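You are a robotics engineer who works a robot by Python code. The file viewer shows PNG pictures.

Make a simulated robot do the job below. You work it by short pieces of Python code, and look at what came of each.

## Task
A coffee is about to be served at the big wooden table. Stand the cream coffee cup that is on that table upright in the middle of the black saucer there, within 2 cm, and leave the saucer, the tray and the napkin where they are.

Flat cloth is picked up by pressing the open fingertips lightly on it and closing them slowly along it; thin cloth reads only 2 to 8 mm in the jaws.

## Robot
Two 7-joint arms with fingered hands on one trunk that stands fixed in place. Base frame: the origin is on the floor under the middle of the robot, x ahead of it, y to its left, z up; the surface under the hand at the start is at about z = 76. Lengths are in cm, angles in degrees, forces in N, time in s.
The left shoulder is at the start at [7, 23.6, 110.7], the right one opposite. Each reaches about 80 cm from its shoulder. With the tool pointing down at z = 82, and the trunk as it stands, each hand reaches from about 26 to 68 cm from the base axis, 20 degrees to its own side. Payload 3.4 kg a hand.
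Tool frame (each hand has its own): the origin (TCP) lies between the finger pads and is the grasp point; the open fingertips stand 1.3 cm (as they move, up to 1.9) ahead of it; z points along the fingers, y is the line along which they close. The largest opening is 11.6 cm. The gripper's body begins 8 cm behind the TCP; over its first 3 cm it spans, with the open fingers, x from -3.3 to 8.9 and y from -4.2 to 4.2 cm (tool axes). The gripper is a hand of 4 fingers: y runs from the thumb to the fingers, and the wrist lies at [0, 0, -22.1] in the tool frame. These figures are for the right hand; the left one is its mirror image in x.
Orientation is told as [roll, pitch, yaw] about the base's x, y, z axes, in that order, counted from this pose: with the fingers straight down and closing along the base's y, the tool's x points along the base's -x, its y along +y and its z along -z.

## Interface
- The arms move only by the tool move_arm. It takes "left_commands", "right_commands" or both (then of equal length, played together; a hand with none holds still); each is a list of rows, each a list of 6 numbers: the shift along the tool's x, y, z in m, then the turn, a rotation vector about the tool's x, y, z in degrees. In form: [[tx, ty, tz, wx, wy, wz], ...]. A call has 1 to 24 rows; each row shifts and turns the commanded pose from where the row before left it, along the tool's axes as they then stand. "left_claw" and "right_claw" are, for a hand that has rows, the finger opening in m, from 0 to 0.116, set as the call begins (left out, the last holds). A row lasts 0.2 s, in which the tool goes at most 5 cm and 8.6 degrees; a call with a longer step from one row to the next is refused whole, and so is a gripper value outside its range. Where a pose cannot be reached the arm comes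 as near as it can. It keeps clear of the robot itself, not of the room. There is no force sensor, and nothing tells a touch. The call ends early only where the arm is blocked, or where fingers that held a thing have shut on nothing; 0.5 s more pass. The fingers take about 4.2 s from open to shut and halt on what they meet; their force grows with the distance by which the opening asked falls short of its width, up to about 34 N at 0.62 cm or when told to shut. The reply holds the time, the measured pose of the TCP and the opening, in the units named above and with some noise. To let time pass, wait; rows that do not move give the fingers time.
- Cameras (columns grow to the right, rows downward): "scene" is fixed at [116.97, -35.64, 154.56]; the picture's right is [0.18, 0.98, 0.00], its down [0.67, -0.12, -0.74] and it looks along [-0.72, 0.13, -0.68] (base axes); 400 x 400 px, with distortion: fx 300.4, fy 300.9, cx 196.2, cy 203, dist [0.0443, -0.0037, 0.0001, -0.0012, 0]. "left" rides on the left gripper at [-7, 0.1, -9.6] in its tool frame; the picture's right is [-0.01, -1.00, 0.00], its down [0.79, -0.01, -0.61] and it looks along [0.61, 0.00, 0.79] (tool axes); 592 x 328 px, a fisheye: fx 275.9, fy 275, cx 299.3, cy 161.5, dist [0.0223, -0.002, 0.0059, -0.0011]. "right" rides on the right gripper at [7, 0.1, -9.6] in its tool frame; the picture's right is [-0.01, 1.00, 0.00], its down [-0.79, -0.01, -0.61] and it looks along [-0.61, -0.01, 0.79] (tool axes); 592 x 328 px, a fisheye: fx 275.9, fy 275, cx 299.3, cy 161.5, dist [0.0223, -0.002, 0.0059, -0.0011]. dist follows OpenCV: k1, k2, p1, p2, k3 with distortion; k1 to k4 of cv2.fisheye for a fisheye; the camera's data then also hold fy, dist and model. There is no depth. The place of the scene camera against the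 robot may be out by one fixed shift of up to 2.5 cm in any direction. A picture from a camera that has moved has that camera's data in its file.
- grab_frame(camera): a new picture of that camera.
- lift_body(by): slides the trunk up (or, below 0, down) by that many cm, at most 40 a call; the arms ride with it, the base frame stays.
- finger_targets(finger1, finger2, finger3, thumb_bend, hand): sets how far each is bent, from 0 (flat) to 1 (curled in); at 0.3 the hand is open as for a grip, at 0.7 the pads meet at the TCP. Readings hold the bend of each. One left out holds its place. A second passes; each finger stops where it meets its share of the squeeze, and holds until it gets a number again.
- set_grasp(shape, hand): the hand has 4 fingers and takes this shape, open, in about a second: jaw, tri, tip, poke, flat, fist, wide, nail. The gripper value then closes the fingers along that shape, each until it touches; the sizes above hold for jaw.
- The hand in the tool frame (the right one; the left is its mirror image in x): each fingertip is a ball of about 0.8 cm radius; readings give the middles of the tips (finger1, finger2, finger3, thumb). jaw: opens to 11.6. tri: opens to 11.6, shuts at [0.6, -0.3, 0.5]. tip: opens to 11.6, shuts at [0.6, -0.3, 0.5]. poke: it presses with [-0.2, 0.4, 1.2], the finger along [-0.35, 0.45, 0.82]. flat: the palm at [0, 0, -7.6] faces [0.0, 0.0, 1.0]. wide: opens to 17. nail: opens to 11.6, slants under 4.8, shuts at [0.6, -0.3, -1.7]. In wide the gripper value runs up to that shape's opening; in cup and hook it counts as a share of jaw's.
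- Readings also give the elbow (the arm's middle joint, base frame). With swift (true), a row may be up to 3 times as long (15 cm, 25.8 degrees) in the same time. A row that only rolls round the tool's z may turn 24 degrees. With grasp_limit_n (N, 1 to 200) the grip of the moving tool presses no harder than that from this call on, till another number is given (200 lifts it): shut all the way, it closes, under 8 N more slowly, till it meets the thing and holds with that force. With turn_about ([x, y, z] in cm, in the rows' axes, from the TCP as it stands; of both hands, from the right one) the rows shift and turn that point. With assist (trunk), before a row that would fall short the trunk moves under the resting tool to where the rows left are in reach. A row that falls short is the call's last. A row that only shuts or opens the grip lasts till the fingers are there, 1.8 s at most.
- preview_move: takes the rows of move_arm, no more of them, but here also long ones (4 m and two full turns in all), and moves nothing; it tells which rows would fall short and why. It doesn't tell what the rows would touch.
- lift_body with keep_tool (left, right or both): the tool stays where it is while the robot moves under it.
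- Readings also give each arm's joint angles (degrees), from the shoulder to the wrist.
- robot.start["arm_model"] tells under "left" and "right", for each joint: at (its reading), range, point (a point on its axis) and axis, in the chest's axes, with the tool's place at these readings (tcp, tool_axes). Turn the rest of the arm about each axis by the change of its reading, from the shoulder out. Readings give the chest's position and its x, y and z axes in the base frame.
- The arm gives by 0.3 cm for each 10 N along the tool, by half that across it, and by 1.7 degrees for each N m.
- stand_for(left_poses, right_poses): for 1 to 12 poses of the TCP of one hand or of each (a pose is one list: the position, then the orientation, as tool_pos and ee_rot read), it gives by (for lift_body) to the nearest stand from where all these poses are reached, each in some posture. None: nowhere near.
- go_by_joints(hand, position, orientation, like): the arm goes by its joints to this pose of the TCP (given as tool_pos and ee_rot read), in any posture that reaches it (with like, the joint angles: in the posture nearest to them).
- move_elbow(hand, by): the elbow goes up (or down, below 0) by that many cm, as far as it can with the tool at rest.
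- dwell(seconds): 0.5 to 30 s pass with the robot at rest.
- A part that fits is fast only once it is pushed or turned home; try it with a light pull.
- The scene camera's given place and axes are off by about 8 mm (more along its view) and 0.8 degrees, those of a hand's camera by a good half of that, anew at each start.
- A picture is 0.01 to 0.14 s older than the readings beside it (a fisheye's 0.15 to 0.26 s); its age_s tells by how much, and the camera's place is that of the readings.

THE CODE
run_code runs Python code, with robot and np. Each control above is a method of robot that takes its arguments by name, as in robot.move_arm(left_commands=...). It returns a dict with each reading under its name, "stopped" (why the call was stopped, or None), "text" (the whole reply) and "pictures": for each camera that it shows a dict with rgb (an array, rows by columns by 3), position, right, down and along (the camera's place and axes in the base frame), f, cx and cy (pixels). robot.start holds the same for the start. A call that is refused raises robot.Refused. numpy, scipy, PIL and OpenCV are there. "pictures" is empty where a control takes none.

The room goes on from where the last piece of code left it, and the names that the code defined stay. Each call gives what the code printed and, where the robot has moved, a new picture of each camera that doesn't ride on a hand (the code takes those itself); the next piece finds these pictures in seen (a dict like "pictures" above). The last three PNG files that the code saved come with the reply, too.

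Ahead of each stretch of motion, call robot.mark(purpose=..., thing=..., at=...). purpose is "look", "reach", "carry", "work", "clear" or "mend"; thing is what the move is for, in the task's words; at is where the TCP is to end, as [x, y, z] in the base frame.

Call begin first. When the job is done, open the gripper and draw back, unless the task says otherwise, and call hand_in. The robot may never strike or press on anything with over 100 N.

Request:
begin()

```text
The code runs in /workdir/runs/start0.
t: 0.0
left_tool_pos: [51.22, 27.97, 96.28]
left_ee_rot: [0.0, 0.0, 0.0]
left_width: 11.59
left_shape: jaw
left_bend: [0.3, 0.3, 0.3, 0.3]
left_fingertips: [[-1.87, 6.6, 0.53], [1.96, 6.62, 0.47], [1.92, -6.56, 0.47], [-1.9, -6.62, 0.43]]
left_joint angles: [74.6, 48.0, -54.7, 89.9, -101.3, 113.2, -53.8]
left_elbow: [26.88, 42.58, 106.99]
right_tool_pos: [43.11, -51.89, 103.91]
right_ee_rot: [0.0, 0.1, 0.1]
right_width: 11.58
right_shape: jaw
right_bend: [0.3, 0.3, 0.3, 0.3]
right_fingertips: [[1.89, 6.62, 0.51], [-1.89, 6.63, 0.49], [-1.87, -6.65, 0.55], [1.86, -6.59, 0.5]]
right_joint angles: [-12.5, 120.4, 9.6, 79.2, -60.0, 91.2, 85.4]
right_elbow: [12.61, -47.14, 123.99]
trunk travel left (down, up): [-61.4, 32.6]
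chest position: [0.35, -0.1, 110.73]
chest axes: [[1.0, -0.0002, -0.0025], [0.0002, 1.0, 0.0006], [0.0025, -0.0006, 1.0]]
at 0 s; pictures: scene
```

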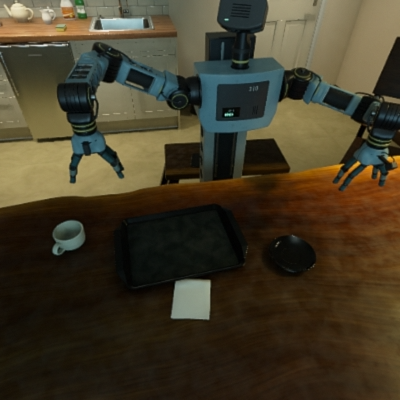

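```python
from PIL import Image
import cv2, json
print(robot.start.keys())
print(robot.start['arm_model'])
P={}
for c in ['scene','left','right']:
    r=robot.grab_frame(camera=c)
    p=r['pictures'][c]; P[c]=p
    print(c,{k:v for k,v in p.items() if k!='rgb'})
    im=Image.fromarray(p['rgb'])
    s=3 if c=='scene' else 2
    im.resize((im.width*s,im.height*s),Image.LANCZOS).save(f'{c}.png')
print([m for m in dir(robot) if not m.startswith('_')])
```

```text
dict_keys(['stopped', 'text', 't', 'left_tool_pos', 'left_ee_rot', 'left_width', 'left_shape', 'left_bend', 'left_fingertips', 'left_joint angles', 'left_elbow', 'right_tool_pos', 'right_ee_rot', 'right_width', 'right_shape', 'right_bend', 'right_fingertips', 'right_joint angles', 'right_elbow', 'trunk travel left (down, up)', 'chest position', 'chest axes', 'pictures', 'arm_model'])
{'left': {'at': [74.56, 48.03, -54.66, 89.93, -101.28, 113.23, -53.75], 'range': [[-66.0, 170.0], [-23.0, 147.0], [-147.0, 147.0], [2.0, 144.0], [-164.0, 164.0], [-115.0, 115.0], [-172.0, 172.0]], 'point': [[6.72, 16.99, 0.02], [6.72, 23.68, 0.01], [12.01, 29.78, -1.44], [26.47, 42.45, -3.68], [35.49, 39.3, -0.33], [50.73, 28.06, 7.89], [50.76, 28.06, 2.39]], 'axis': [[0.0, -1.0, 0.0006], [0.2637, 0.0006, 0.9646], [-0.645, -0.7434, 0.1768], [0.1997, -0.3874, -0.9], [-0.7384, 0.5443, -0.3981], [0.5926, 0.8055, 0.0021], [-0.0045, 0.0007, 1.0]], 'slides': [False, False, False, False, False, False, False], 'tcp': [50.83, 28.05, -14.25], 'tool_axes': [[-1.0, 0.0016, -0.0045], [0.0016, 1.0, -0.0007], [0.0045, -0.0007, -1.0]]}, 'right': {'at': [-12.48, 120.42, 9.61, 79.15, -60.04, 91.16, 85.44], 'range': [[-66.0, 170.0], [-23.0, 147.0], [-147.0, 147.0], [2.0, 144.0], [-164.0, 164.0], [-115.0, 115.0], [-172.0, 172.0]], 'point': [[6.72, -16.85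, 0.04], [6.72, -23.54, 0.04], [7.61, -30.61, 4.1], [12.53, -46.87, 13.38], [21.97, -50.12, 15.05], [42.54, -51.75, 15.55], [42.56, -51.76, 10.05]], 'axis': [[0.0, -1.0, 0.0006], [-0.9769, 0.0001, 0.2136], [0.1081, -0.862, 0.4952], [0.0186, 0.4998, 0.866], [0.9966, -0.0793, 0.0244], [0.0794, 0.9968, -0.0002], [0.0041, -0.0006, -1.0]], 'slides': [False, False, False, False, False, False, False], 'tcp': [42.63, -51.77, -6.59], 'tool_axes': [[-1.0, -0.0001, -0.0041], [-0.0001, 1.0, -0.0006], [0.0041, -0.0006, -1.0]]}}
scene {'position': array([116.97, -35.64, 154.56]), 'right': array([0.1779, 0.984 , 0.    ]), 'down': array([ 0.6655, -0.1203, -0.7366]), 'along': array([-0.7249,  0.1311, -0.6763]), 'f': 300.4, 'cx': 196.2, 'cy': 203.0, 'fy': 300.9, 'dist': array([ 0.0443, -0.0037,  0.0001, -0.0012,  0.    ]), 'model': 'radial', 'age_s': 0.075}
left {'position': array([ 58.28,  27.93, 105.83]), 'right': array([ 0.0091, -1.    ,  0.    ]), 'down': array([-0.7944, -0.0072,  0.6074]), 'along': array([-0.6073, -0.0055, -0.7944]), 'f': 275.9, 'cx': 299.3, 'cy': 161.5, 'fy': 275.0, 'dist': array([ 0.0223, -0.002 ,  0.0059, -0.0011]), 'model': 'fisheye', 'age_s': 0.227}
right {'position': array([ 36.28, -51.88, 113.5 ]), 'right': array([ 8.6e-03,  1.0e+00, -2.0e-04]), 'down': array([ 0.7948, -0.0067,  0.607 ]), 'along': array([ 0.6069, -0.0054, -0.7948]), 'f': 275.9, 'cx': 299.3, 'cy': 161.5, 'fy': 275.0, 'dist': array([ 0.0223, -0.002 ,  0.0059, -0.0011]), 'model': 'fisheye', 'age_s': 0.22}
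['Refused', 'start']
at 0 s; pictures: scene.png, left.png, right.png
```

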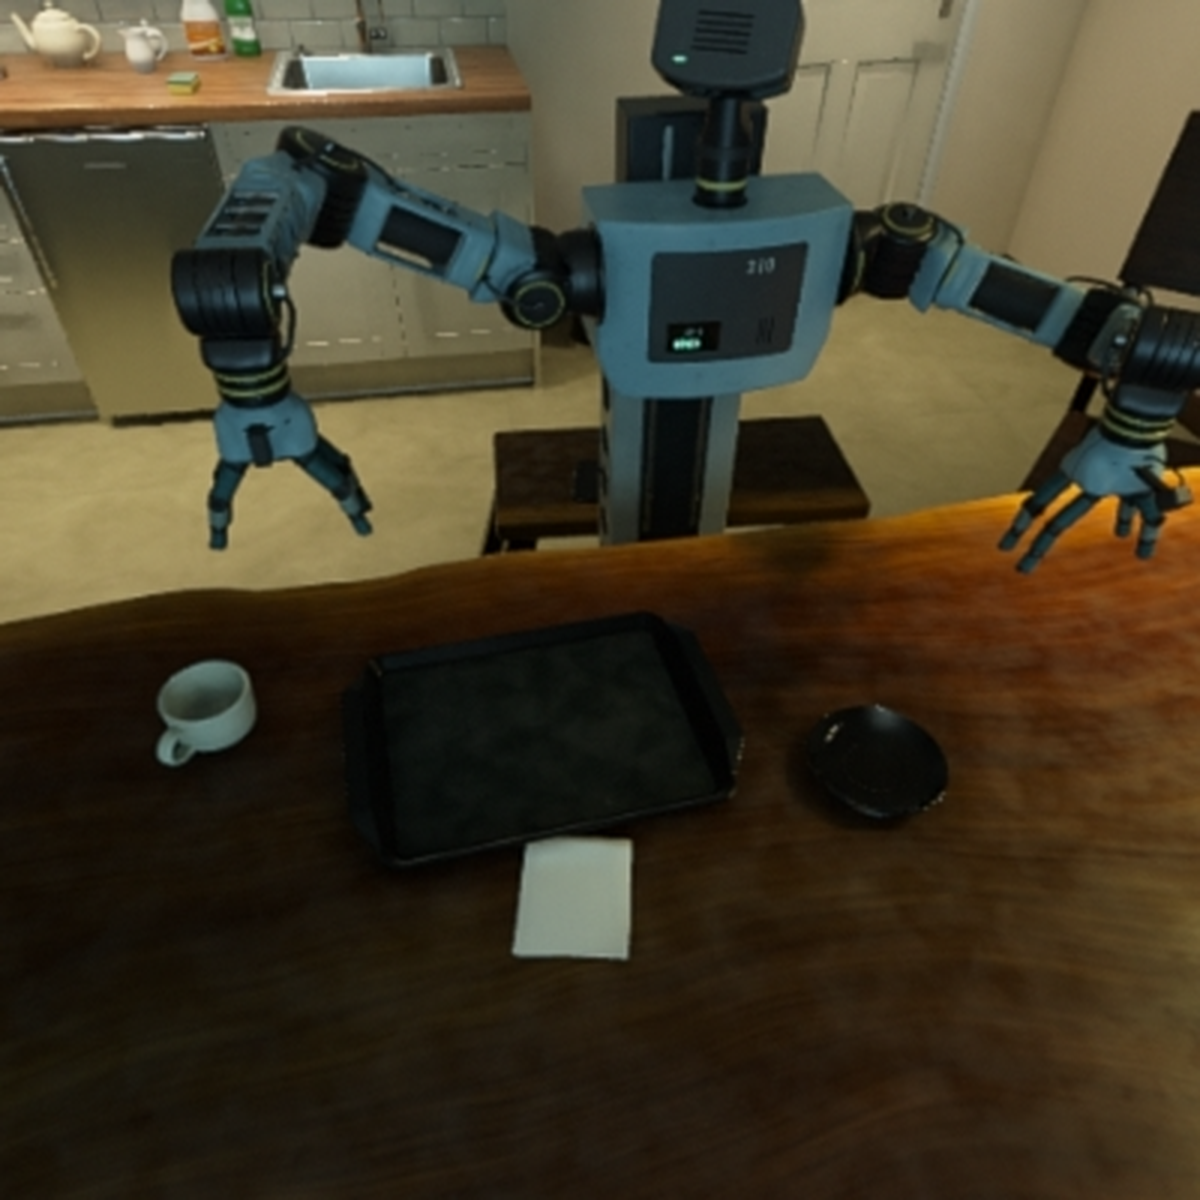

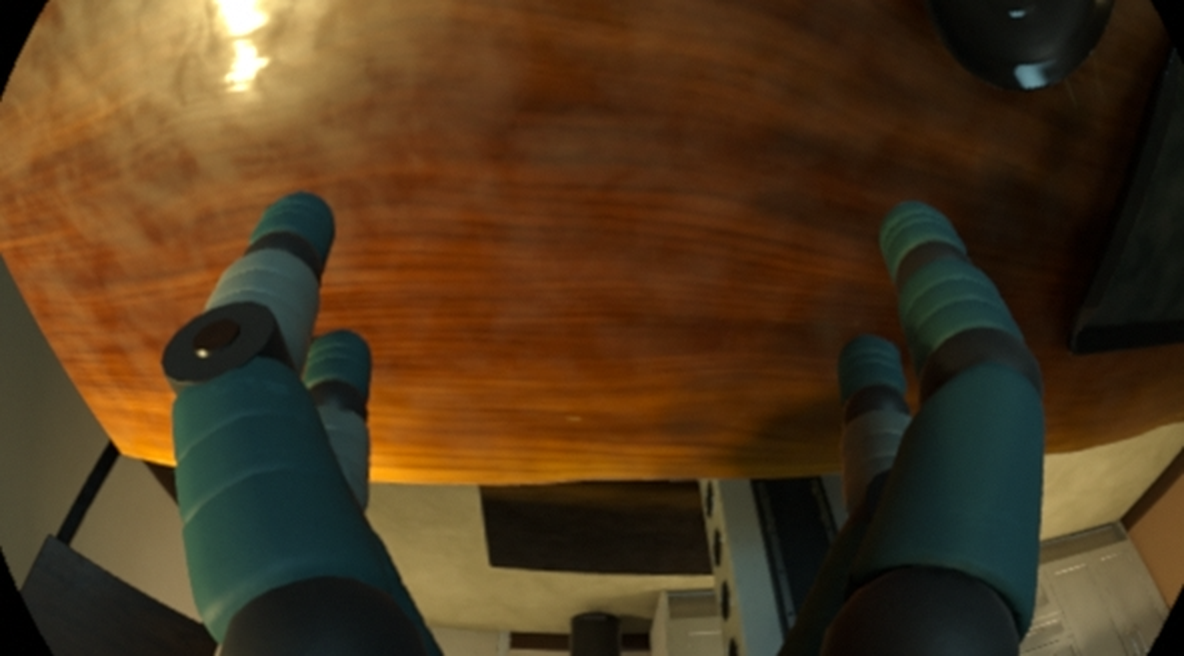

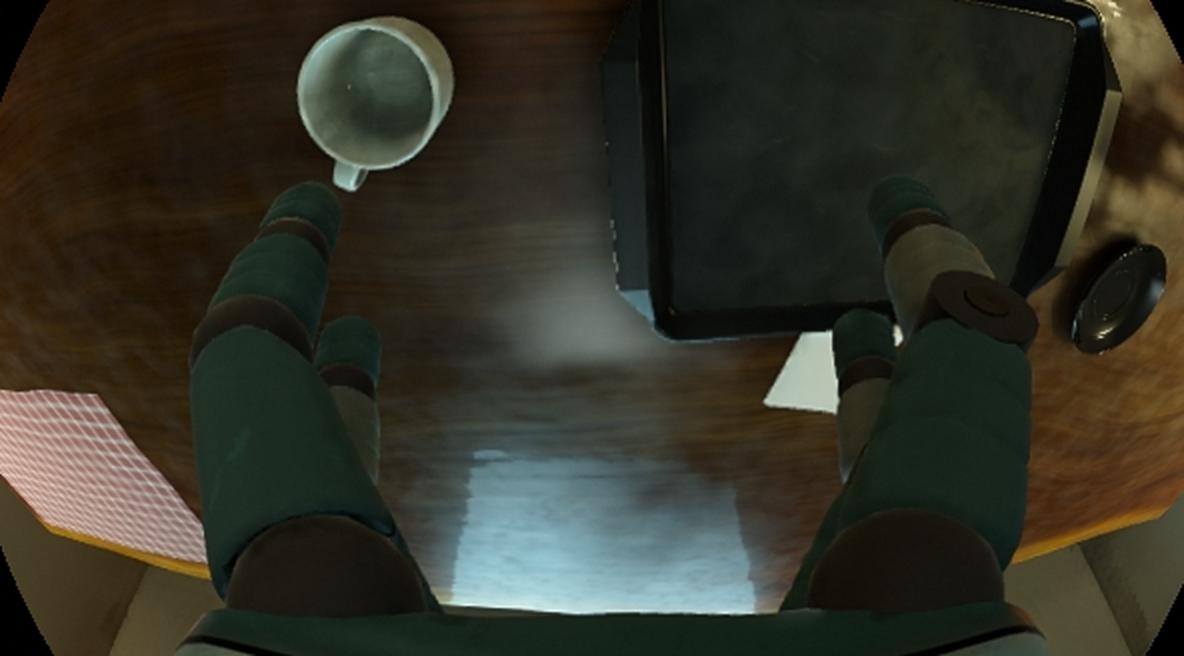

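```python
def avg(c,n=8):
    ps=[robot.grab_frame(camera=c)['pictures'][c] for i in range(n)]
    p=dict(ps[-1]); p['rgb']=np.mean([q['rgb'].astype(float) for q in ps],0)
    for k in ['position','right','down','along']: p[k]=np.mean([q[k] for q in ps],0)
    return p
def KD(p):
    return np.array([[p['f'],0,p['cx']],[0,p['fy'],p['cy']],[0,0,1.]]),np.array(p['dist'],float)
def Rc(p): return np.array([p['right'],p['down'],p['along']],float)
def ray(p,uv):
    K,D=KD(p); uv=np.array(uv,float).reshape(-1,1,2)
    n=(cv2.fisheye.undistortPoints(uv,K,D) if p['model']=='fisheye' else cv2.undistortPoints(uv,K,D)).reshape(-1,2)
    d=np.c_[n,np.ones(len(n))]@Rc(p)
    return d/np.linalg.norm(d,axis=1)[:,None]
def onz(p,uv,z):
    d=ray(p,uv); return p['position']+d*((z-p['position'][2])/d[:,2])[:,None]
def proj(p,X):
    K,D=KD(p); X=(np.array(X,float).reshape(-1,3)-p['position'])@Rc(p).T
    if p['model']=='fisheye': return cv2.fisheye.projectPoints(X.reshape(-1,1,3),np.zeros(3),np.zeros(3),K,D)[0].reshape(-1,2)
    return cv2.projectPoints(X.reshape(-1,1,3),np.zeros(3),np.zeros(3),K,D)[0].reshape(-1,2)
def tri(obs):
    A=np.zeros((3,3));b=np.zeros(3)
    for p,uv in obs:
        d=ray(p,uv)[0];M=np.eye(3)-np.outer(d,d);A+=M;b+=M@p['position']
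    X=np.linalg.solve(A,b)
    return X,[np.round(proj(p,X)[0]-uv,1) for p,uv in obs]
def crop(p,box,s,name,gamma=1.0,curves=[],grid=10):
    x0,y0,x1,y1=box
    a=(255*(np.clip(p['rgb'],0,255)/255.)**gamma).astype(np.uint8)
    im=np.array(Image.fromarray(a).crop(box).resize(((x1-x0)*s,(y1-y0)*s),Image.BICUBIC))
    for x in range((x0+grid-1)//grid*grid,x1,grid):
        u=int((x-x0+.5)*s); cv2.line(im,(u,0),(u,8),(255,255,0),1); cv2.putText(im,str(x),(u-12,20),0,.4,(255,255,0),1)
    for y in range((y0+grid-1)//grid*grid,y1,grid):
        v=int((y-y0+.5)*s); cv2.line(im,(0,v),(8,v),(255,255,0),1); cv2.putText(im,str(y),(10,v+4),0,.4,(255,255,0),1)
    for X,col in curves:
        for u,v in proj(p,X):
            cv2.circle(im,(int((u-x0+.5)*s),int((v-y0+.5)*s)),1,col,-1)
    Image.fromarray(im).save(name)
P={c:avg(c) for c in ['scene','left','right']}
crop(P['scene'],(40,208,100,268),14,'a.png')
crop(P['right'],(135,0,240,105),9,'b.png')
crop(P['scene'],(255,222,330,285),13,'c.png',0.5)
print(onz(P['scene'],[[68,230]],82), onz(P['right'],[[184,48]],82))
print(onz(P['scene'],[[292,253]],78), onz(P['right'],[[560,149]],78))
```

```text
[[ 44.49319691 -64.545118    82.        ]] [[ 43.14821748 -65.68236367  82.        ]]
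[[63.40581536  4.99900374 78.        ]] [[60.43811926  4.53481988 78.        ]]
at 0 s; pictures: a.png, b.png, c.png
```

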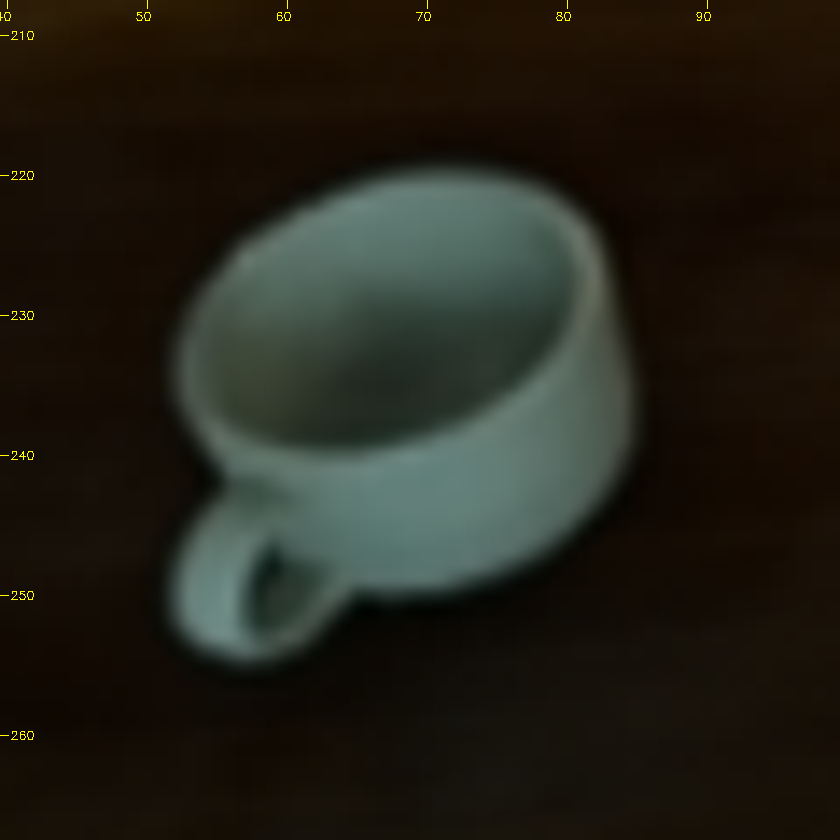

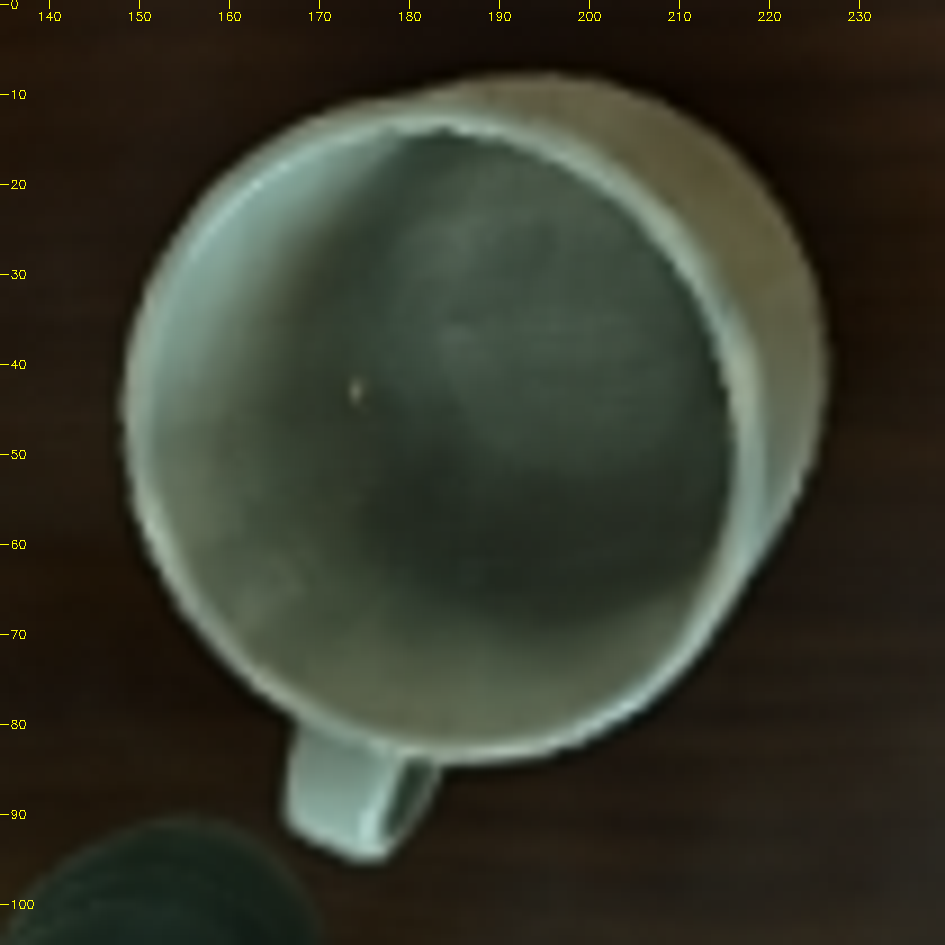

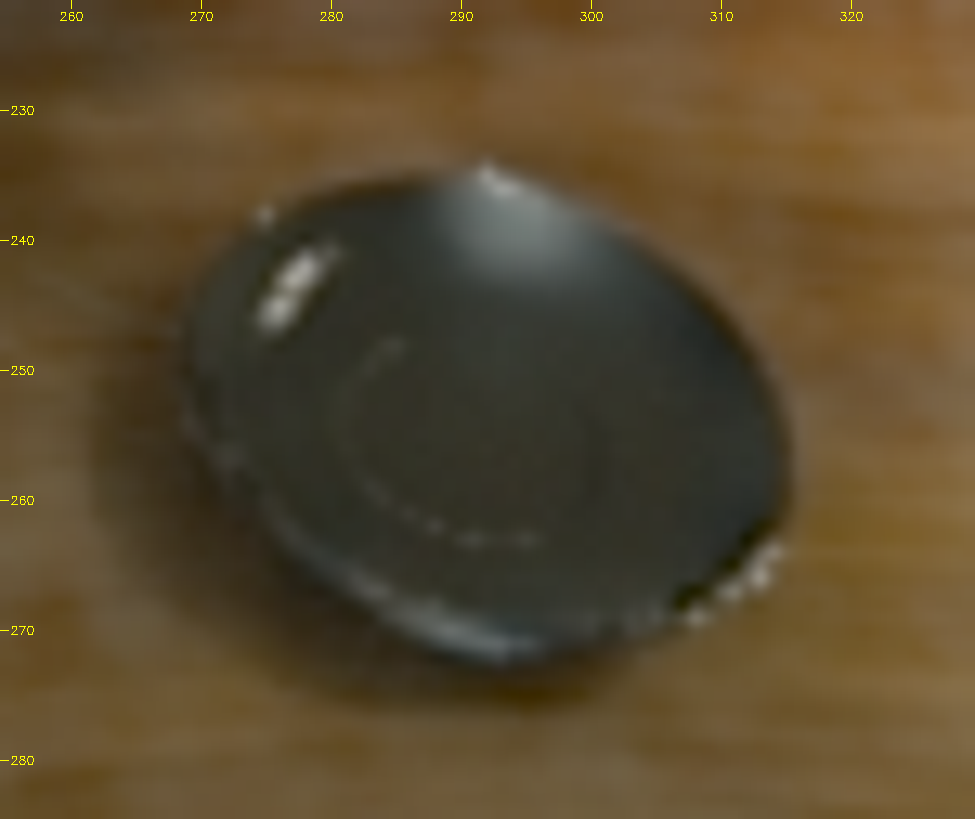

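```python
crop(P['left'],(450,0,575,60),8,'a.png',0.5)
crop(P['right'],(520,110,592,190),12,'b.png',0.5)
crop(P['scene'],(40,120,400,330),3,'c.png',0.55,grid=20)
```

```text
at 0 s; pictures: a.png, b.png, c.png
```

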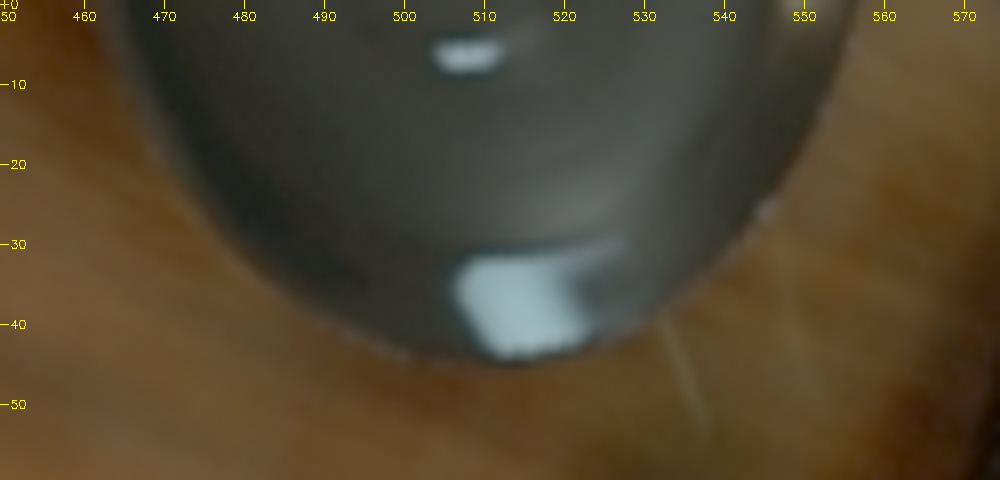

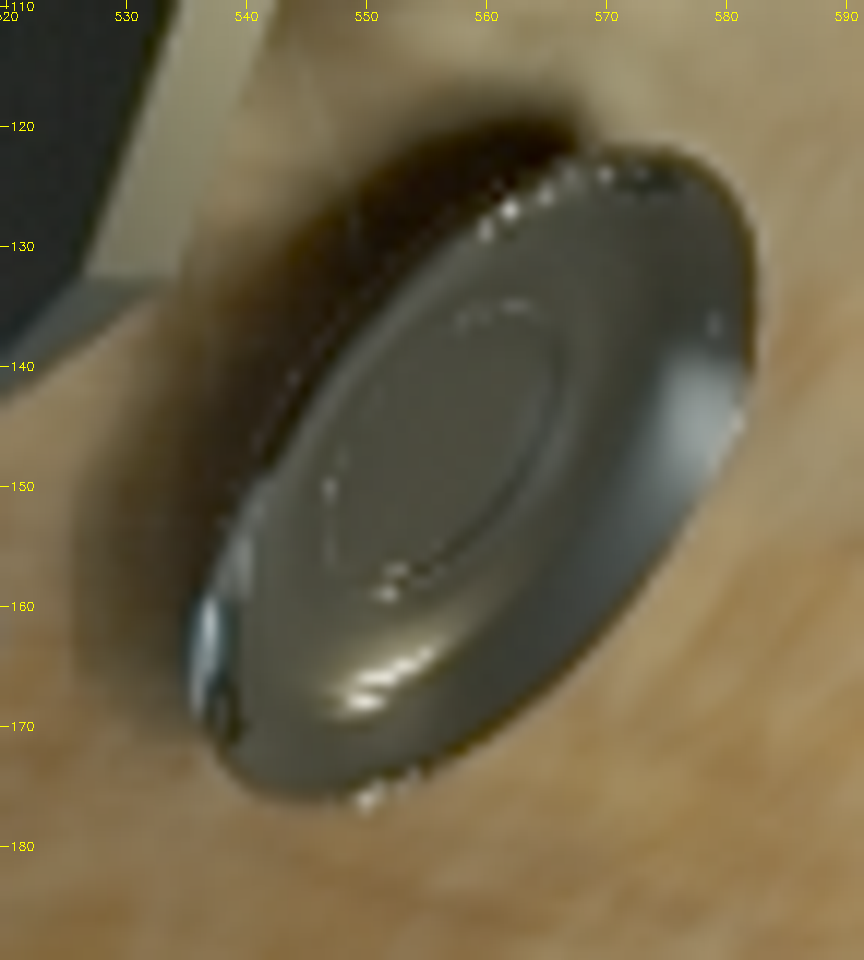

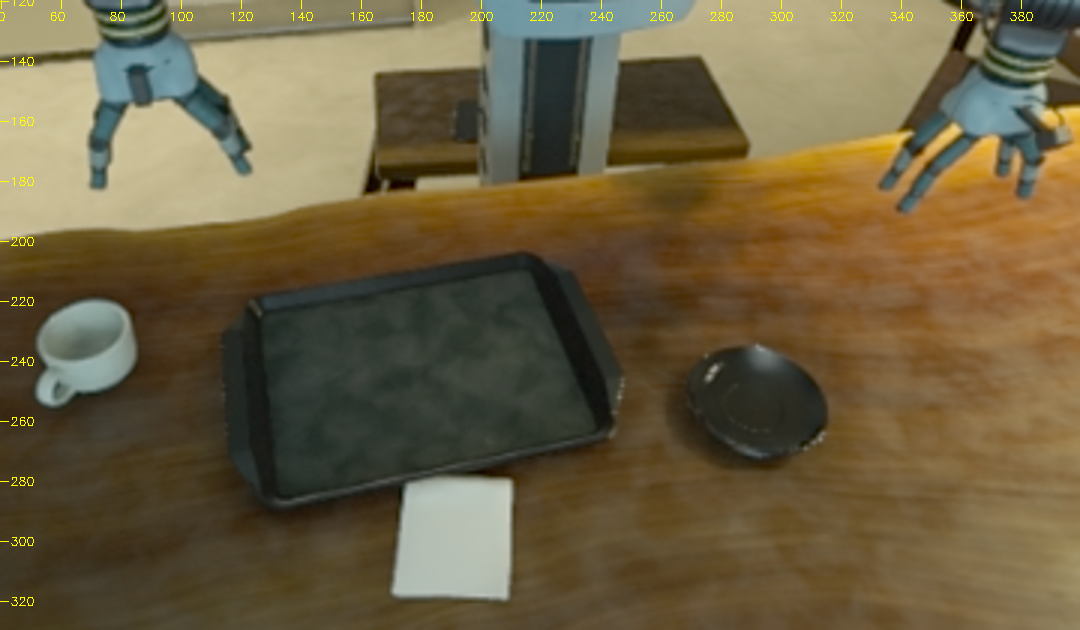

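```python
from scipy.spatial.transform import Rotation as Rot
from scipy.optimize import least_squares
R0=np.diag([-1.,1,-1])
def Rtool(e): return Rot.from_euler('xyz',e,degrees=True).as_matrix()@R0
def eul(R): return Rot.from_matrix(R@R0.T).as_euler('xyz',degrees=True)
S=robot.grab_frame(camera='scene')
print(S.keys())
S=robot.start
def tips(S,h): return np.array(S[h+'_tool_pos'])+np.array(S[h+'_fingertips'])@Rtool(S[h+'_ee_rot']).T
def ball(p,C,r=0.8,n=40):
    d=C-p['position'];d/=np.linalg.norm(d);a=np.cross(d,[0,0,1.]);a/=np.linalg.norm(a);b=np.cross(d,a)
    t=np.linspace(0,2*np.pi,n)
    return C+r*(np.outer(np.cos(t),a)+np.outer(np.sin(t),b))
def circ(c,r,n=90):
    t=np.linspace(0,2*np.pi,n);return np.array(c)+r*np.c_[np.cos(t),np.sin(t),0*t]
p=P['scene']
crop(p,(60,140,135,195),12,'a.png',0.7,[(ball(p,c),(255,0,0)) for c in tips(S,'right')])
crop(p,(320,140,400,200),12,'b.png',0.7,[(ball(p,c),(255,0,0)) for c in tips(S,'left')])
p=P['right']
crop(p,(100,70,500,220),4,'c1.png',0.5,[(ball(p,c),(255,0,0)) for c in tips(S,'right')],grid=20)
p=P['left']
crop(p,(100,70,500,220),4,'c2.png',0.6,[(ball(p,c),(255,0,0)) for c in tips(S,'left')],grid=20)
Image.fromarray(np.vstack([np.array(Image.open('c1.png')),np.array(Image.open('c2.png'))])).save('c.png')
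Image.open('a.png').save('a2.png');Image.open('b.png').save('b2.png')
```

```text
dict_keys(['stopped', 'text', 'taken', 'pictures'])
at 0 s; pictures: c.png, a2.png, b2.png
```

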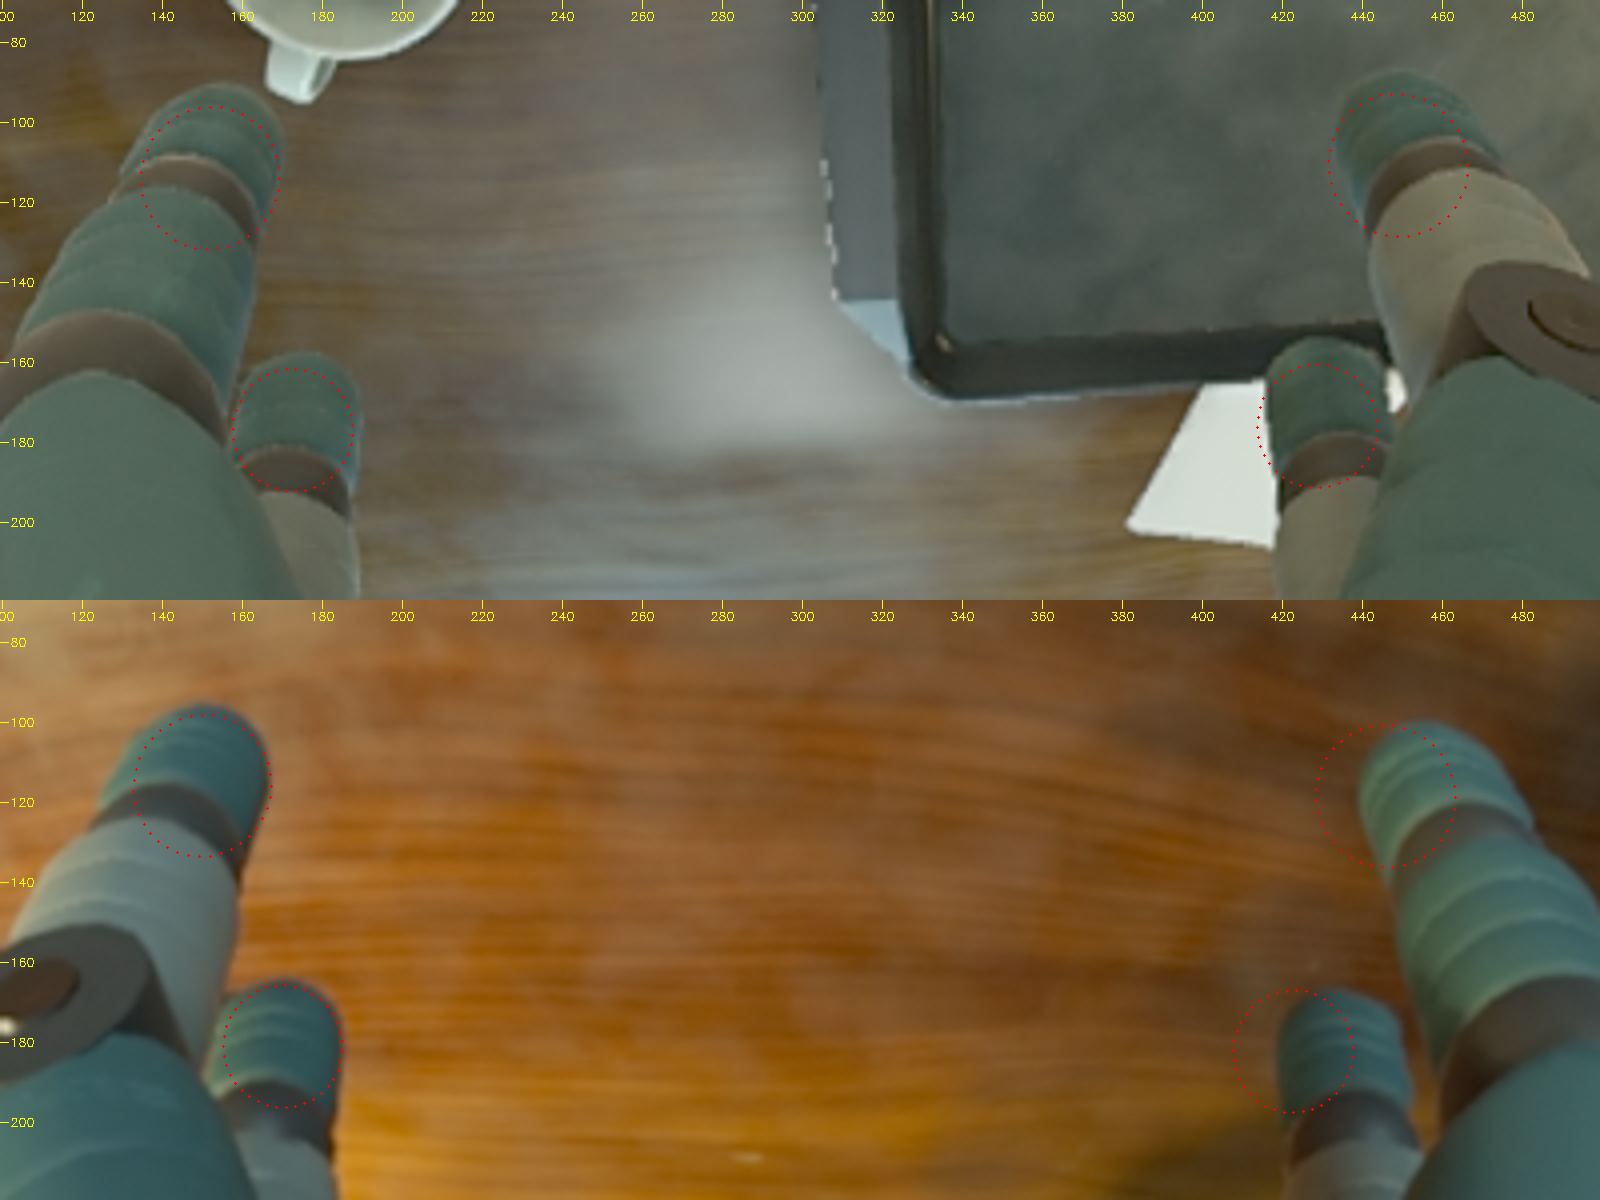

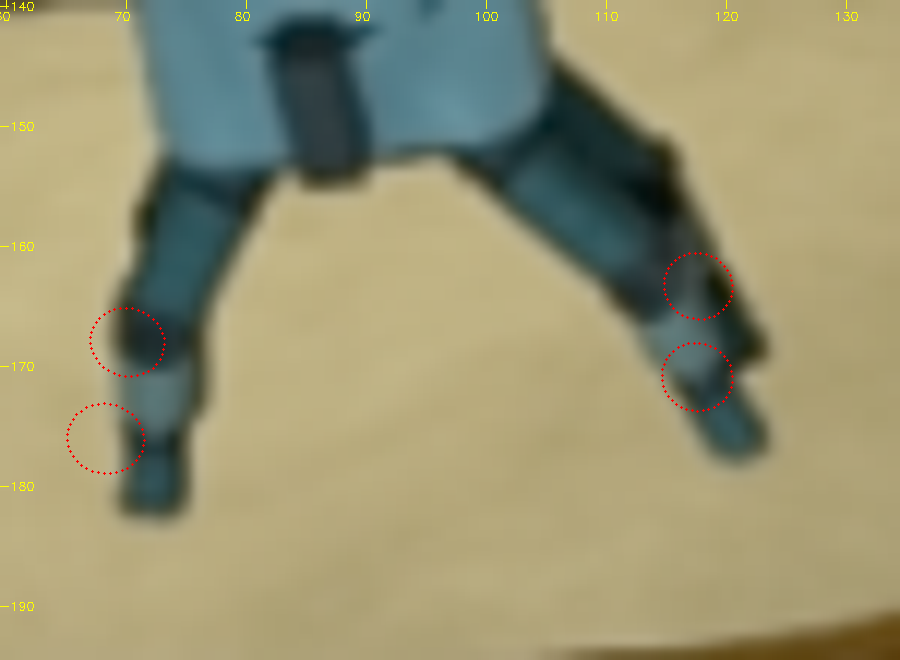

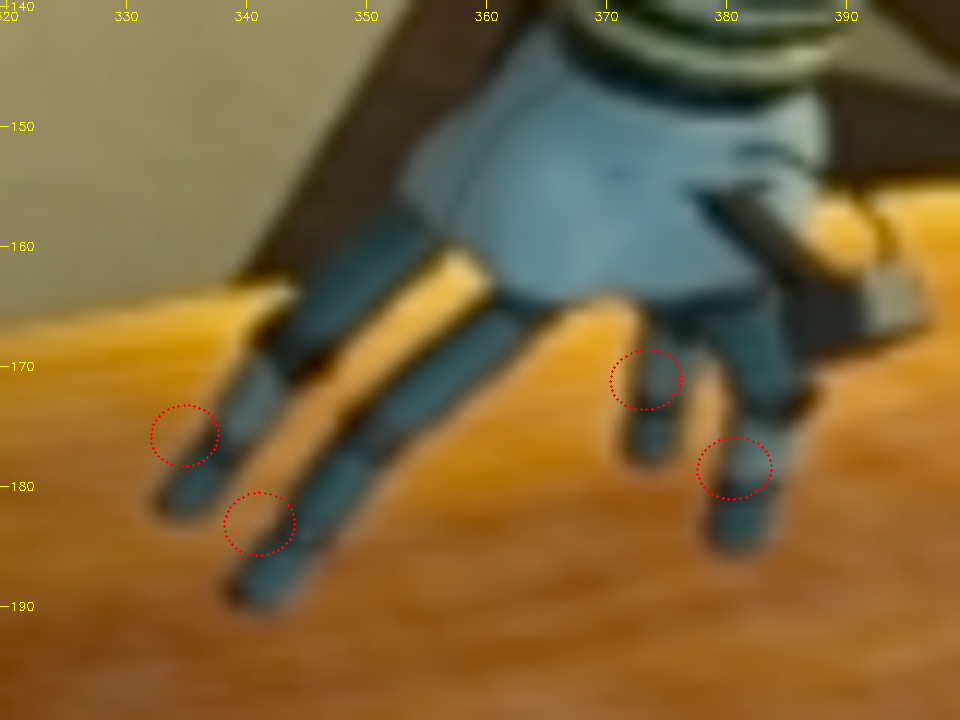

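```python
def px(box,s,pts): return np.array(pts,float)/s+np.array(box[:2])-0.5
cup_s=px((40,208),14,[(172,365),(190,305),(240,245),(310,200),(380,172),(450,164),(520,175),(575,205),(603,260),(590,325),(545,380),(480,428),(400,460),(320,470),(240,460),(190,420)])
cup_r=px((135,0),9,[(122,410),(140,300),(200,195),(290,122),(400,98),(500,110),(600,155),(690,235),(750,340),(768,460),(745,580),(690,672),(600,738),(480,766),(280,712),(200,640),(143,530)])
sau_s=px((255,222),13,[(182,360),(200,285),(262,212),(340,178),(420,168),(490,170),(590,205),(680,262),(755,345),(793,440),(785,540),(710,620),(620,650),(520,665),(420,645),(320,590),(230,495),(192,430)])
sau_l=px((450,0),8,[(100,5),(120,75),(160,160),(215,240),(290,305),(380,350),(500,366),(600,348),(690,295),(770,215),(825,120),(853,30)])
sau_r=px((520,110),12,[(630,145),(700,160),(745,210),(760,300),(748,410),(700,510),(630,610),(540,700),(440,770),(320,803),(240,783),(195,720),(188,640),(220,540),(290,420),(380,310),(470,222),(550,168)])
well_s=px((255,222),13,[(395,345),(352,380),(343,430),(380,490),(435,526),(475,538),(527,538),(585,505),(602,455),(585,405)])
well_r=px((520,110),12,[(515,305),(465,318),(332,485),(330,555),(400,575),(480,520),(535,440),(558,365)])
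def adj(p,d):
    # d: shift along the camera's axes (cm), rotation vector in camera's axes (deg)
    q=dict(p);R=Rc(p);q['position']=p['position']+d[:3]@R
    R2=Rot.from_rotvec(d[3:6],degrees=True).as_matrix().T@R
    q['right'],q['down'],q['along']=R2;return q
def cres(p,uv,c,r):
    t=np.linspace(0,2*np.pi,721);C=proj(p,np.array(c)+r*np.c_[np.cos(t),np.sin(t),0*t])
    out=[]
    for u in uv:
        i=np.argmin(((C[:-1]-u)**2).sum(1));T=C[i+1]-C[i-1 if i>0 else -2];T/=np.linalg.norm(T)
        d=u-C[i];out.append(d[0]*T[1]-d[1]*T[0])
    return np.array(out)
tR=np.array(S['right_tool_pos'])+np.array([[1.9,6.6,.5],[-1.9,6.6,.5],[-1.9,-6.6,.5],[1.9,-6.6,.5]])@R0
tL=np.array(S['left_tool_pos'])+np.array([[-1.9,6.6,.5],[1.9,6.6,.5],[1.9,-6.6,.5],[-1.9,-6.6,.5]])@R0
def res0(x):
    s,l,r=adj(P['scene'],x[:6]),adj(P['left'],x[6:12]),adj(P['right'],x[12:18])
    o=[x[:6]/[1.5,1.5,1.8,.6,.6,.6],x[6:12]/[.3,.3,.5,.35,.35,.35],x[12:18]/[.3,.3,.5,.35,.35,.35]]
    o+=[cres(s,cup_s,x[18:21],x[21])/.8,cres(r,cup_r,x[18:21],x[21])/.8]
    o+=[cres(s,sau_s,x[22:25],x[25])/.8,cres(l,sau_l,x[22:25],x[25])/.8,cres(r,sau_r,x[22:25],x[25])/.8]
    o+=[cres(s,well_s,[x[22],x[23],x[26]],x[27])/.8,cres(r,well_r,[x[22],x[23],x[26]],x[27])/.8]
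    o+=[(proj(s,x[28:31])-[170.5,318.5]).ravel()/.6,(proj(r,x[28:31])-[380.5,201.5]).ravel()/.6,[(x[30]-76.2)/.6]]
    o+=[(proj(s,tR[[1,2]])-[[120.7,175],[72.3,179.8]]).ravel()/.6,(proj(s,tL)-[[380.8,183.2],[373.6,175.8],[335.2,180],[341.3,187.5]]).ravel()/.7]
    o+=[(proj(r,tR)-[[451,105],[431,169.5],[174,173],[153.5,108.5]]).ravel()/3,(proj(l,tL)-[[150,113],[170,179.5],[434,182.5],[456,118]]).ravel()/3]
    return np.concatenate(o)
x0=np.r_[np.zeros(18),43.2,-65.5,82,4.5,61,4.5,78,7,76.5,3,75,-26,76.2]
f=least_squares(res0,x0,diff_step=None,x_scale=1.0);X=f.x
sd=np.sqrt(np.diag(np.linalg.inv(f.jac.T@f.jac)))
np.set_printoptions(precision=2,suppress=True,linewidth=150)
print(f.cost,len(f.fun));
for n,a,b in [('scene',0,6),('left',6,12),('right',12,18),('cup',18,22),('saucer',22,26),('well',26,28),('napkin',28,31)]: print(n,X[a:b],sd[a:b])
print(f.fun)
s,l,r=adj(P['scene'],X[:6]),adj(P['left'],X[6:12]),adj(P['right'],X[12:18])
print('handle',onz(r,px((135,0),9,[(285,820),(375,862),(295,730),(400,765)]),X[20]-1.2))
cv=[(circ(X[18:21],X[21]),(255,0,0)),(circ([X[18],X[19],78],X[21]),(0,255,0)),(circ([X[18],X[19],76],2.8),(0,100,255))]
crop(s,(40,208,100,268),14,'a.png',0.7,cv)
crop(r,(135,0,240,105),9,'b.png',0.7,cv)
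```

```text
12.410134163306735 150
scene [-0.47 -1.08 -1.06  0.03 -0.09 -0.19] [0.54 0.65 0.2  0.4  0.28 0.12]
left [-0.28  0.    0.49  0.08 -0.07 -0.3 ] [0.11 0.09 0.13 0.3  0.3  0.23]
right [-0.04  0.18  0.05 -0.37 -0.15  0.24] [0.09 0.09 0.12 0.27 0.14 0.19]
cup [ 43.48 -65.81  82.53   4.69] [0.14 0.14 0.24 0.04]
saucer [61.78  5.31 78.01  7.55] [0.13 0.12 0.16 0.04]
well [76.47  3.15] [0.18 0.07]
napkin [ 76.15 -36.    75.87] [0.21 0.15 0.23]
[-0.31 -0.72 -0.59  0.05 -0.16 -0.32 -0.94  0.    0.98  0.24 -0.19 -0.87 -0.14  0.62  0.11 -1.06 -0.43  0.7   0.06  0.14  0.01 -0.1  -0.46 -0.44
 -0.33 -0.41 -0.35 -0.27 -0.02 -0.15 -0.24 -0.2  -0.53 -0.11  0.39  0.13 -0.26 -0.92 -0.12  0.44  0.7   0.42 -0.05  0.08 -0.06 -0.32 -0.04  0.38
 -0.01 -0.09  0.51  0.66  0.78  0.23 -0.08 -0.3  -0.79 -0.4  -0.05  0.3   0.52  0.11  0.03  0.12 -1.09 -1.29 -0.7   0.26  0.2   1.03  0.24 -0.25
 -0.75 -0.37  0.03  0.43 -0.12  0.   -0.3  -0.17  0.48 -0.1   0.25  0.3   0.23 -0.83 -0.54 -0.35 -0.09 -0.07  0.57  0.6  -0.21 -0.91 -0.52  0.18
  0.64  0.25 -0.17 -0.18 -0.03 -0.03  0.18  0.12  0.04  0.02  0.07 -0.26 -0.55 -0.27 -0.02  0.29  0.12  0.16  0.27  0.36 -0.05 -0.08 -0.07  0.05
  0.1  -0.55  0.11  0.17  0.27  0.21  0.27 -0.31  0.05 -0.05  0.28  0.34  0.53  0.26 -0.17 -0.18 -0.29  0.37  0.12  0.12 -0.28 -0.24  0.05  0.08
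  0.44  0.28 -0.49  0.29  0.09 -0.09]
handle [[ 49.14 -69.89  81.33]
 [ 49.95 -68.56  81.33]
 [ 47.73 -69.36  81.33]
 [ 48.44 -67.79  81.33]]
at 0 s; pictures: a.png, b.png
```

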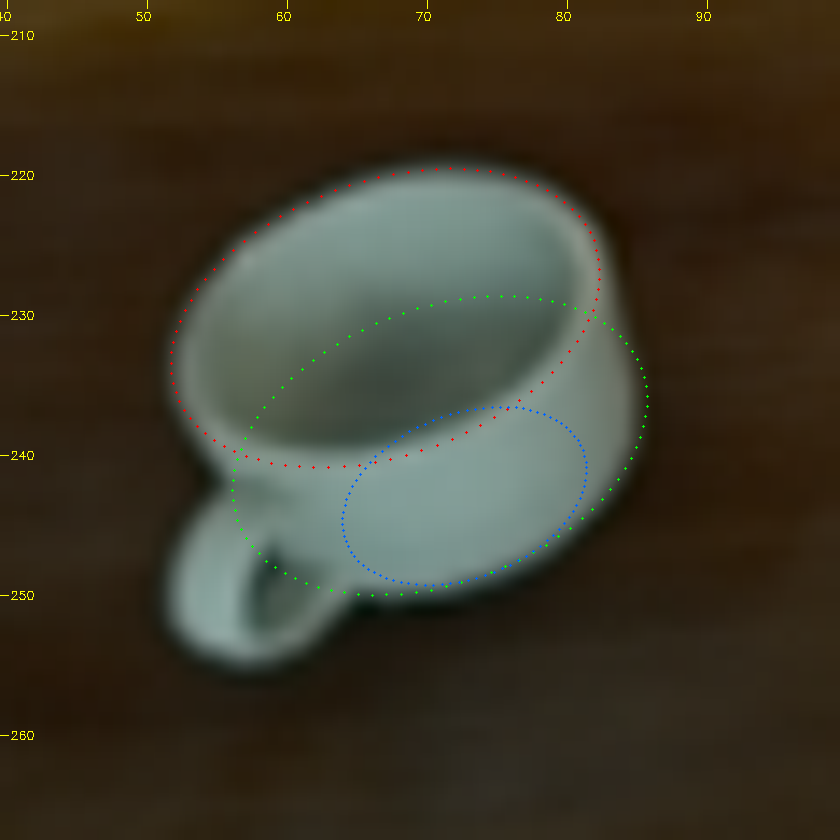

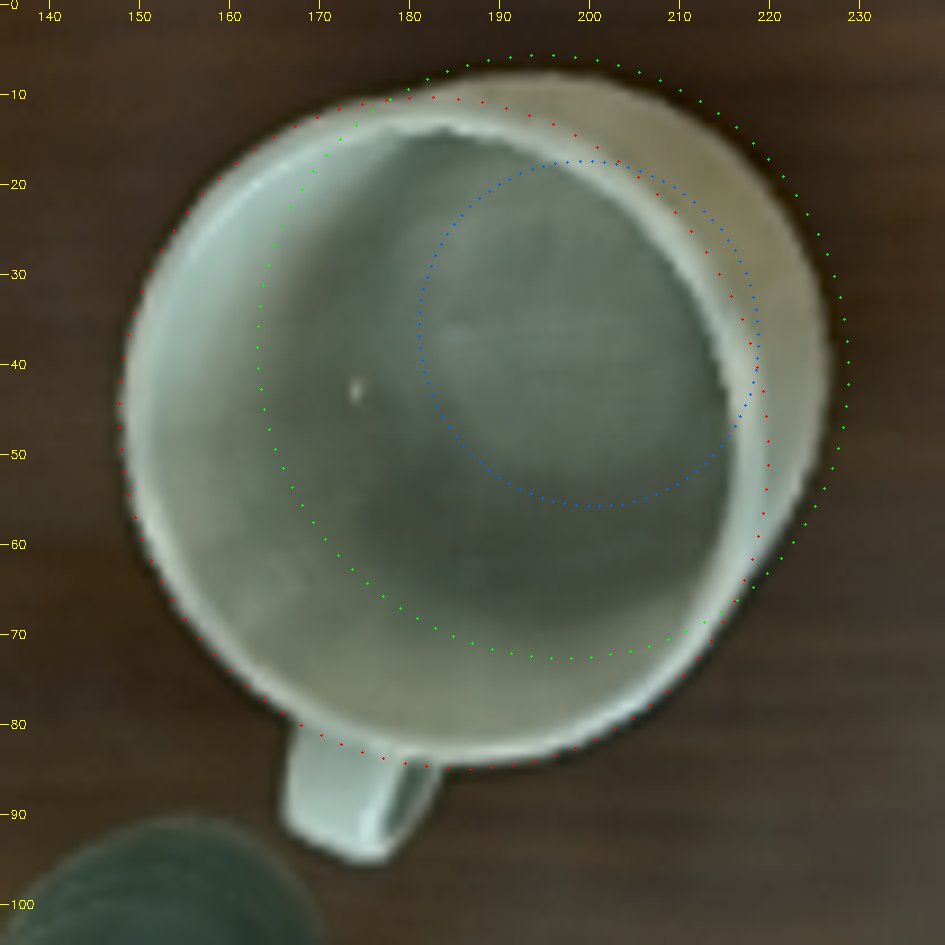

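```python
from scipy.spatial.transform import Slerp
def rows_from(p,R,poses):
    out=[]
    for q,Q in poses:
        out.append([float(v) for v in np.r_[R.T@(np.array(q)-p)/100,Rot.from_matrix(R.T@Q).as_rotvec(degrees=True)]])
        p,R=np.array(q,float),Q
    return out
cp=np.array(S['right_tool_pos']);cR=Rtool(S['right_ee_rot'])
for tilt,y0,y1 in [(0,-30,25),(15,-30,25),(20,-30,25),(25,-30,25),(25,-30,10)]:
    A=Rtool([0,-tilt,y0]);B=Rtool([0,-tilt,y1]);M=Rtool([0,-tilt,(y0+y1)/2])
    poses=[([43.3,-65.7,89],A),([43.3,-65.7,80.4],A),([43.3,-65.7,89],A),([53,-30,90],M),([61.6,5.2,88],B),([61.6,5.2,81],B),([58,3.5,93],B)]
    o=robot.preview_move(right_commands=rows_from(cp,cR,poses))
    print(tilt,y0,y1,o['text'])
print(o.keys())
```

```text
0 -30 25 right hand would fall short: row 2, 5, 6, 7 (row 2: joint 1 at its end (1 is at the shoulder); short by 0.6 cm and 0.0 degrees; another posture of the arm reaches the last pose; with assist the robot looks for a place from which the rows are in reach)
right fingertips at the last pose, as now bent (base frame): [[53.5, 8.7, 92.6], [57.0, 10.3, 92.6], [62.5, -1.6, 92.6], [59.1, -3.2, 92.6]]
15 -30 25 every row is in reach
right fingertips at the last pose, as now bent (base frame): [[53.7, 8.8, 92.1], [57.0, 10.4, 93.1], [62.6, -1.6, 93.1], [59.3, -3.2, 92.1]]
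20 -30 25 every row is in reach
right fingertips at the last pose, as now bent (base frame): [[53.8, 8.9, 91.9], [57.0, 10.4, 93.2], [62.6, -1.6, 93.2], [59.4, -3.1, 91.9]]
25 -30 25 every row is in reach
right fingertips at the last pose, as now bent (base frame): [[53.9, 8.9, 91.8], [57.0, 10.3, 93.4], [62.6, -1.6, 93.4], [59.4, -3.1, 91.8]]
25 -30 10 every row is in reach
right fingertips at the last pose, as now bent (base frame): [[55.4, 9.8, 91.8], [58.8, 10.4, 93.4], [61.1, -2.6, 93.4], [57.7, -3.2, 91.8]]
dict_keys(['stopped', 'text', 'every row is in reach', 'right fingertips at the last pose, as now bent (base frame)', 'pictures'])
at 0 s; pictures: scene
```

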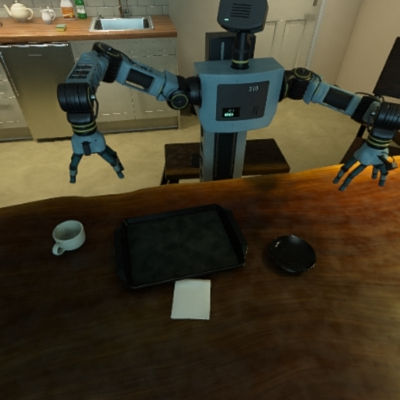

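```python
def ease(t): return t*t*(3-2*t)
def bez(C,t):
    C=[np.array(c,float) for c in C]
    while len(C)>1: C=[a*(1-t)+b*t for a,b in zip(C[:-1],C[1:])]
    return C[0]
def slerp(A,B,t): return Slerp([0,1],Rot.from_matrix([A,B]))(min(max(t,0),1)).as_matrix()
def go(poses,**kw):
    global cp,cR,last
    rows=rows_from(cp,cR,poses)
    print('max step',max(np.linalg.norm(r[:3]) for r in rows),max(np.linalg.norm(r[3:]) for r in rows))
    o=robot.preview_move(right_commands=rows)
    if 'every row is in reach' not in o['text']:
        print('NOT MOVED',o['text']);return None
    last=robot.move_arm(right_commands=rows,**kw)
    cp,cR=np.array(poses[-1][0],float),poses[-1][1]
    print(last['text']);print('commanded',cp,eul(cR))
    return last
RG=Rtool([0,-20,-30])
G=np.array([43.48,-65.81,79.95])-0.5*RG[:,2]
pre=G-8*RG[:,2]
n=10
poses=[(bez([cp,pre-8*RG[:,2],pre],ease(i/n)),slerp(cR,RG,ease(i/n))) for i in range(1,n+1)]
robot.mark(purpose='reach',thing='cream coffee cup',at=[float(v) for v in G])
go(poses)
P1={c:avg(c) for c in ['scene','right']};S1=last
r1=adj(P1['right'],X[12:18]);s1=adj(P1['scene'],X[:6])
crop(r1,(0,0,592,328),2,'a.png',0.7,cv,grid=50)
crop(s1,(20,150,130,270),8,'b.png',0.7,cv+[(ball(s1,c),(255,0,0)) for c in tips(S1,'right')])
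```

```text
max step 0.03253655520231576 5.3375833159050154
t: 3.2
left_tool_pos: [51.18, 28.01, 96.29]
left_ee_rot: [0.1, 0.1, 0.0]
left_width: 11.59
left_shape: jaw
left_bend: [0.3, 0.3, 0.3, 0.3]
left_fingertips: [[-1.87, 6.6, 0.53], [1.96, 6.62, 0.47], [1.92, -6.56, 0.47], [-1.9, -6.62, 0.43]]
left_joint angles: [74.6, 48.0, -54.7, 89.8, -101.3, 113.3, -53.8]
left_elbow: [26.35, 42.41, 106.97]
right_tool_pos: [40.75, -64.26, 88.05]
right_ee_rot: [0.0, -19.8, -30.1]
right_width: 11.58
right_shape: jaw
right_bend: [0.3, 0.3, 0.3, 0.3]
right_fingertips: [[1.89, 6.62, 0.51], [-1.89, 6.63, 0.49], [-1.87, -6.65, 0.55], [1.86, -6.59, 0.5]]
right_joint angles: [19.4, 108.3, -40.9, 87.3, -77.1, 52.1, 107.8]
right_elbow: [6.94, -50.15, 117.88]
right joints allow a turn about the tool's z of: [120.0, -280.0]
trunk travel left (down, up): [-61.4, 32.6]
chest position: [0.32, -0.13, 110.73]
chest axes: [[1.0, 0.0, -0.0023], [0.0, 1.0, 0.0009], [0.0023, -0.0009, 1.0]]
commanded [ 40.96 -64.36  87.94] [ -0. -20. -30.]
at 3 s; pictures: scene, a.png, b.png
```

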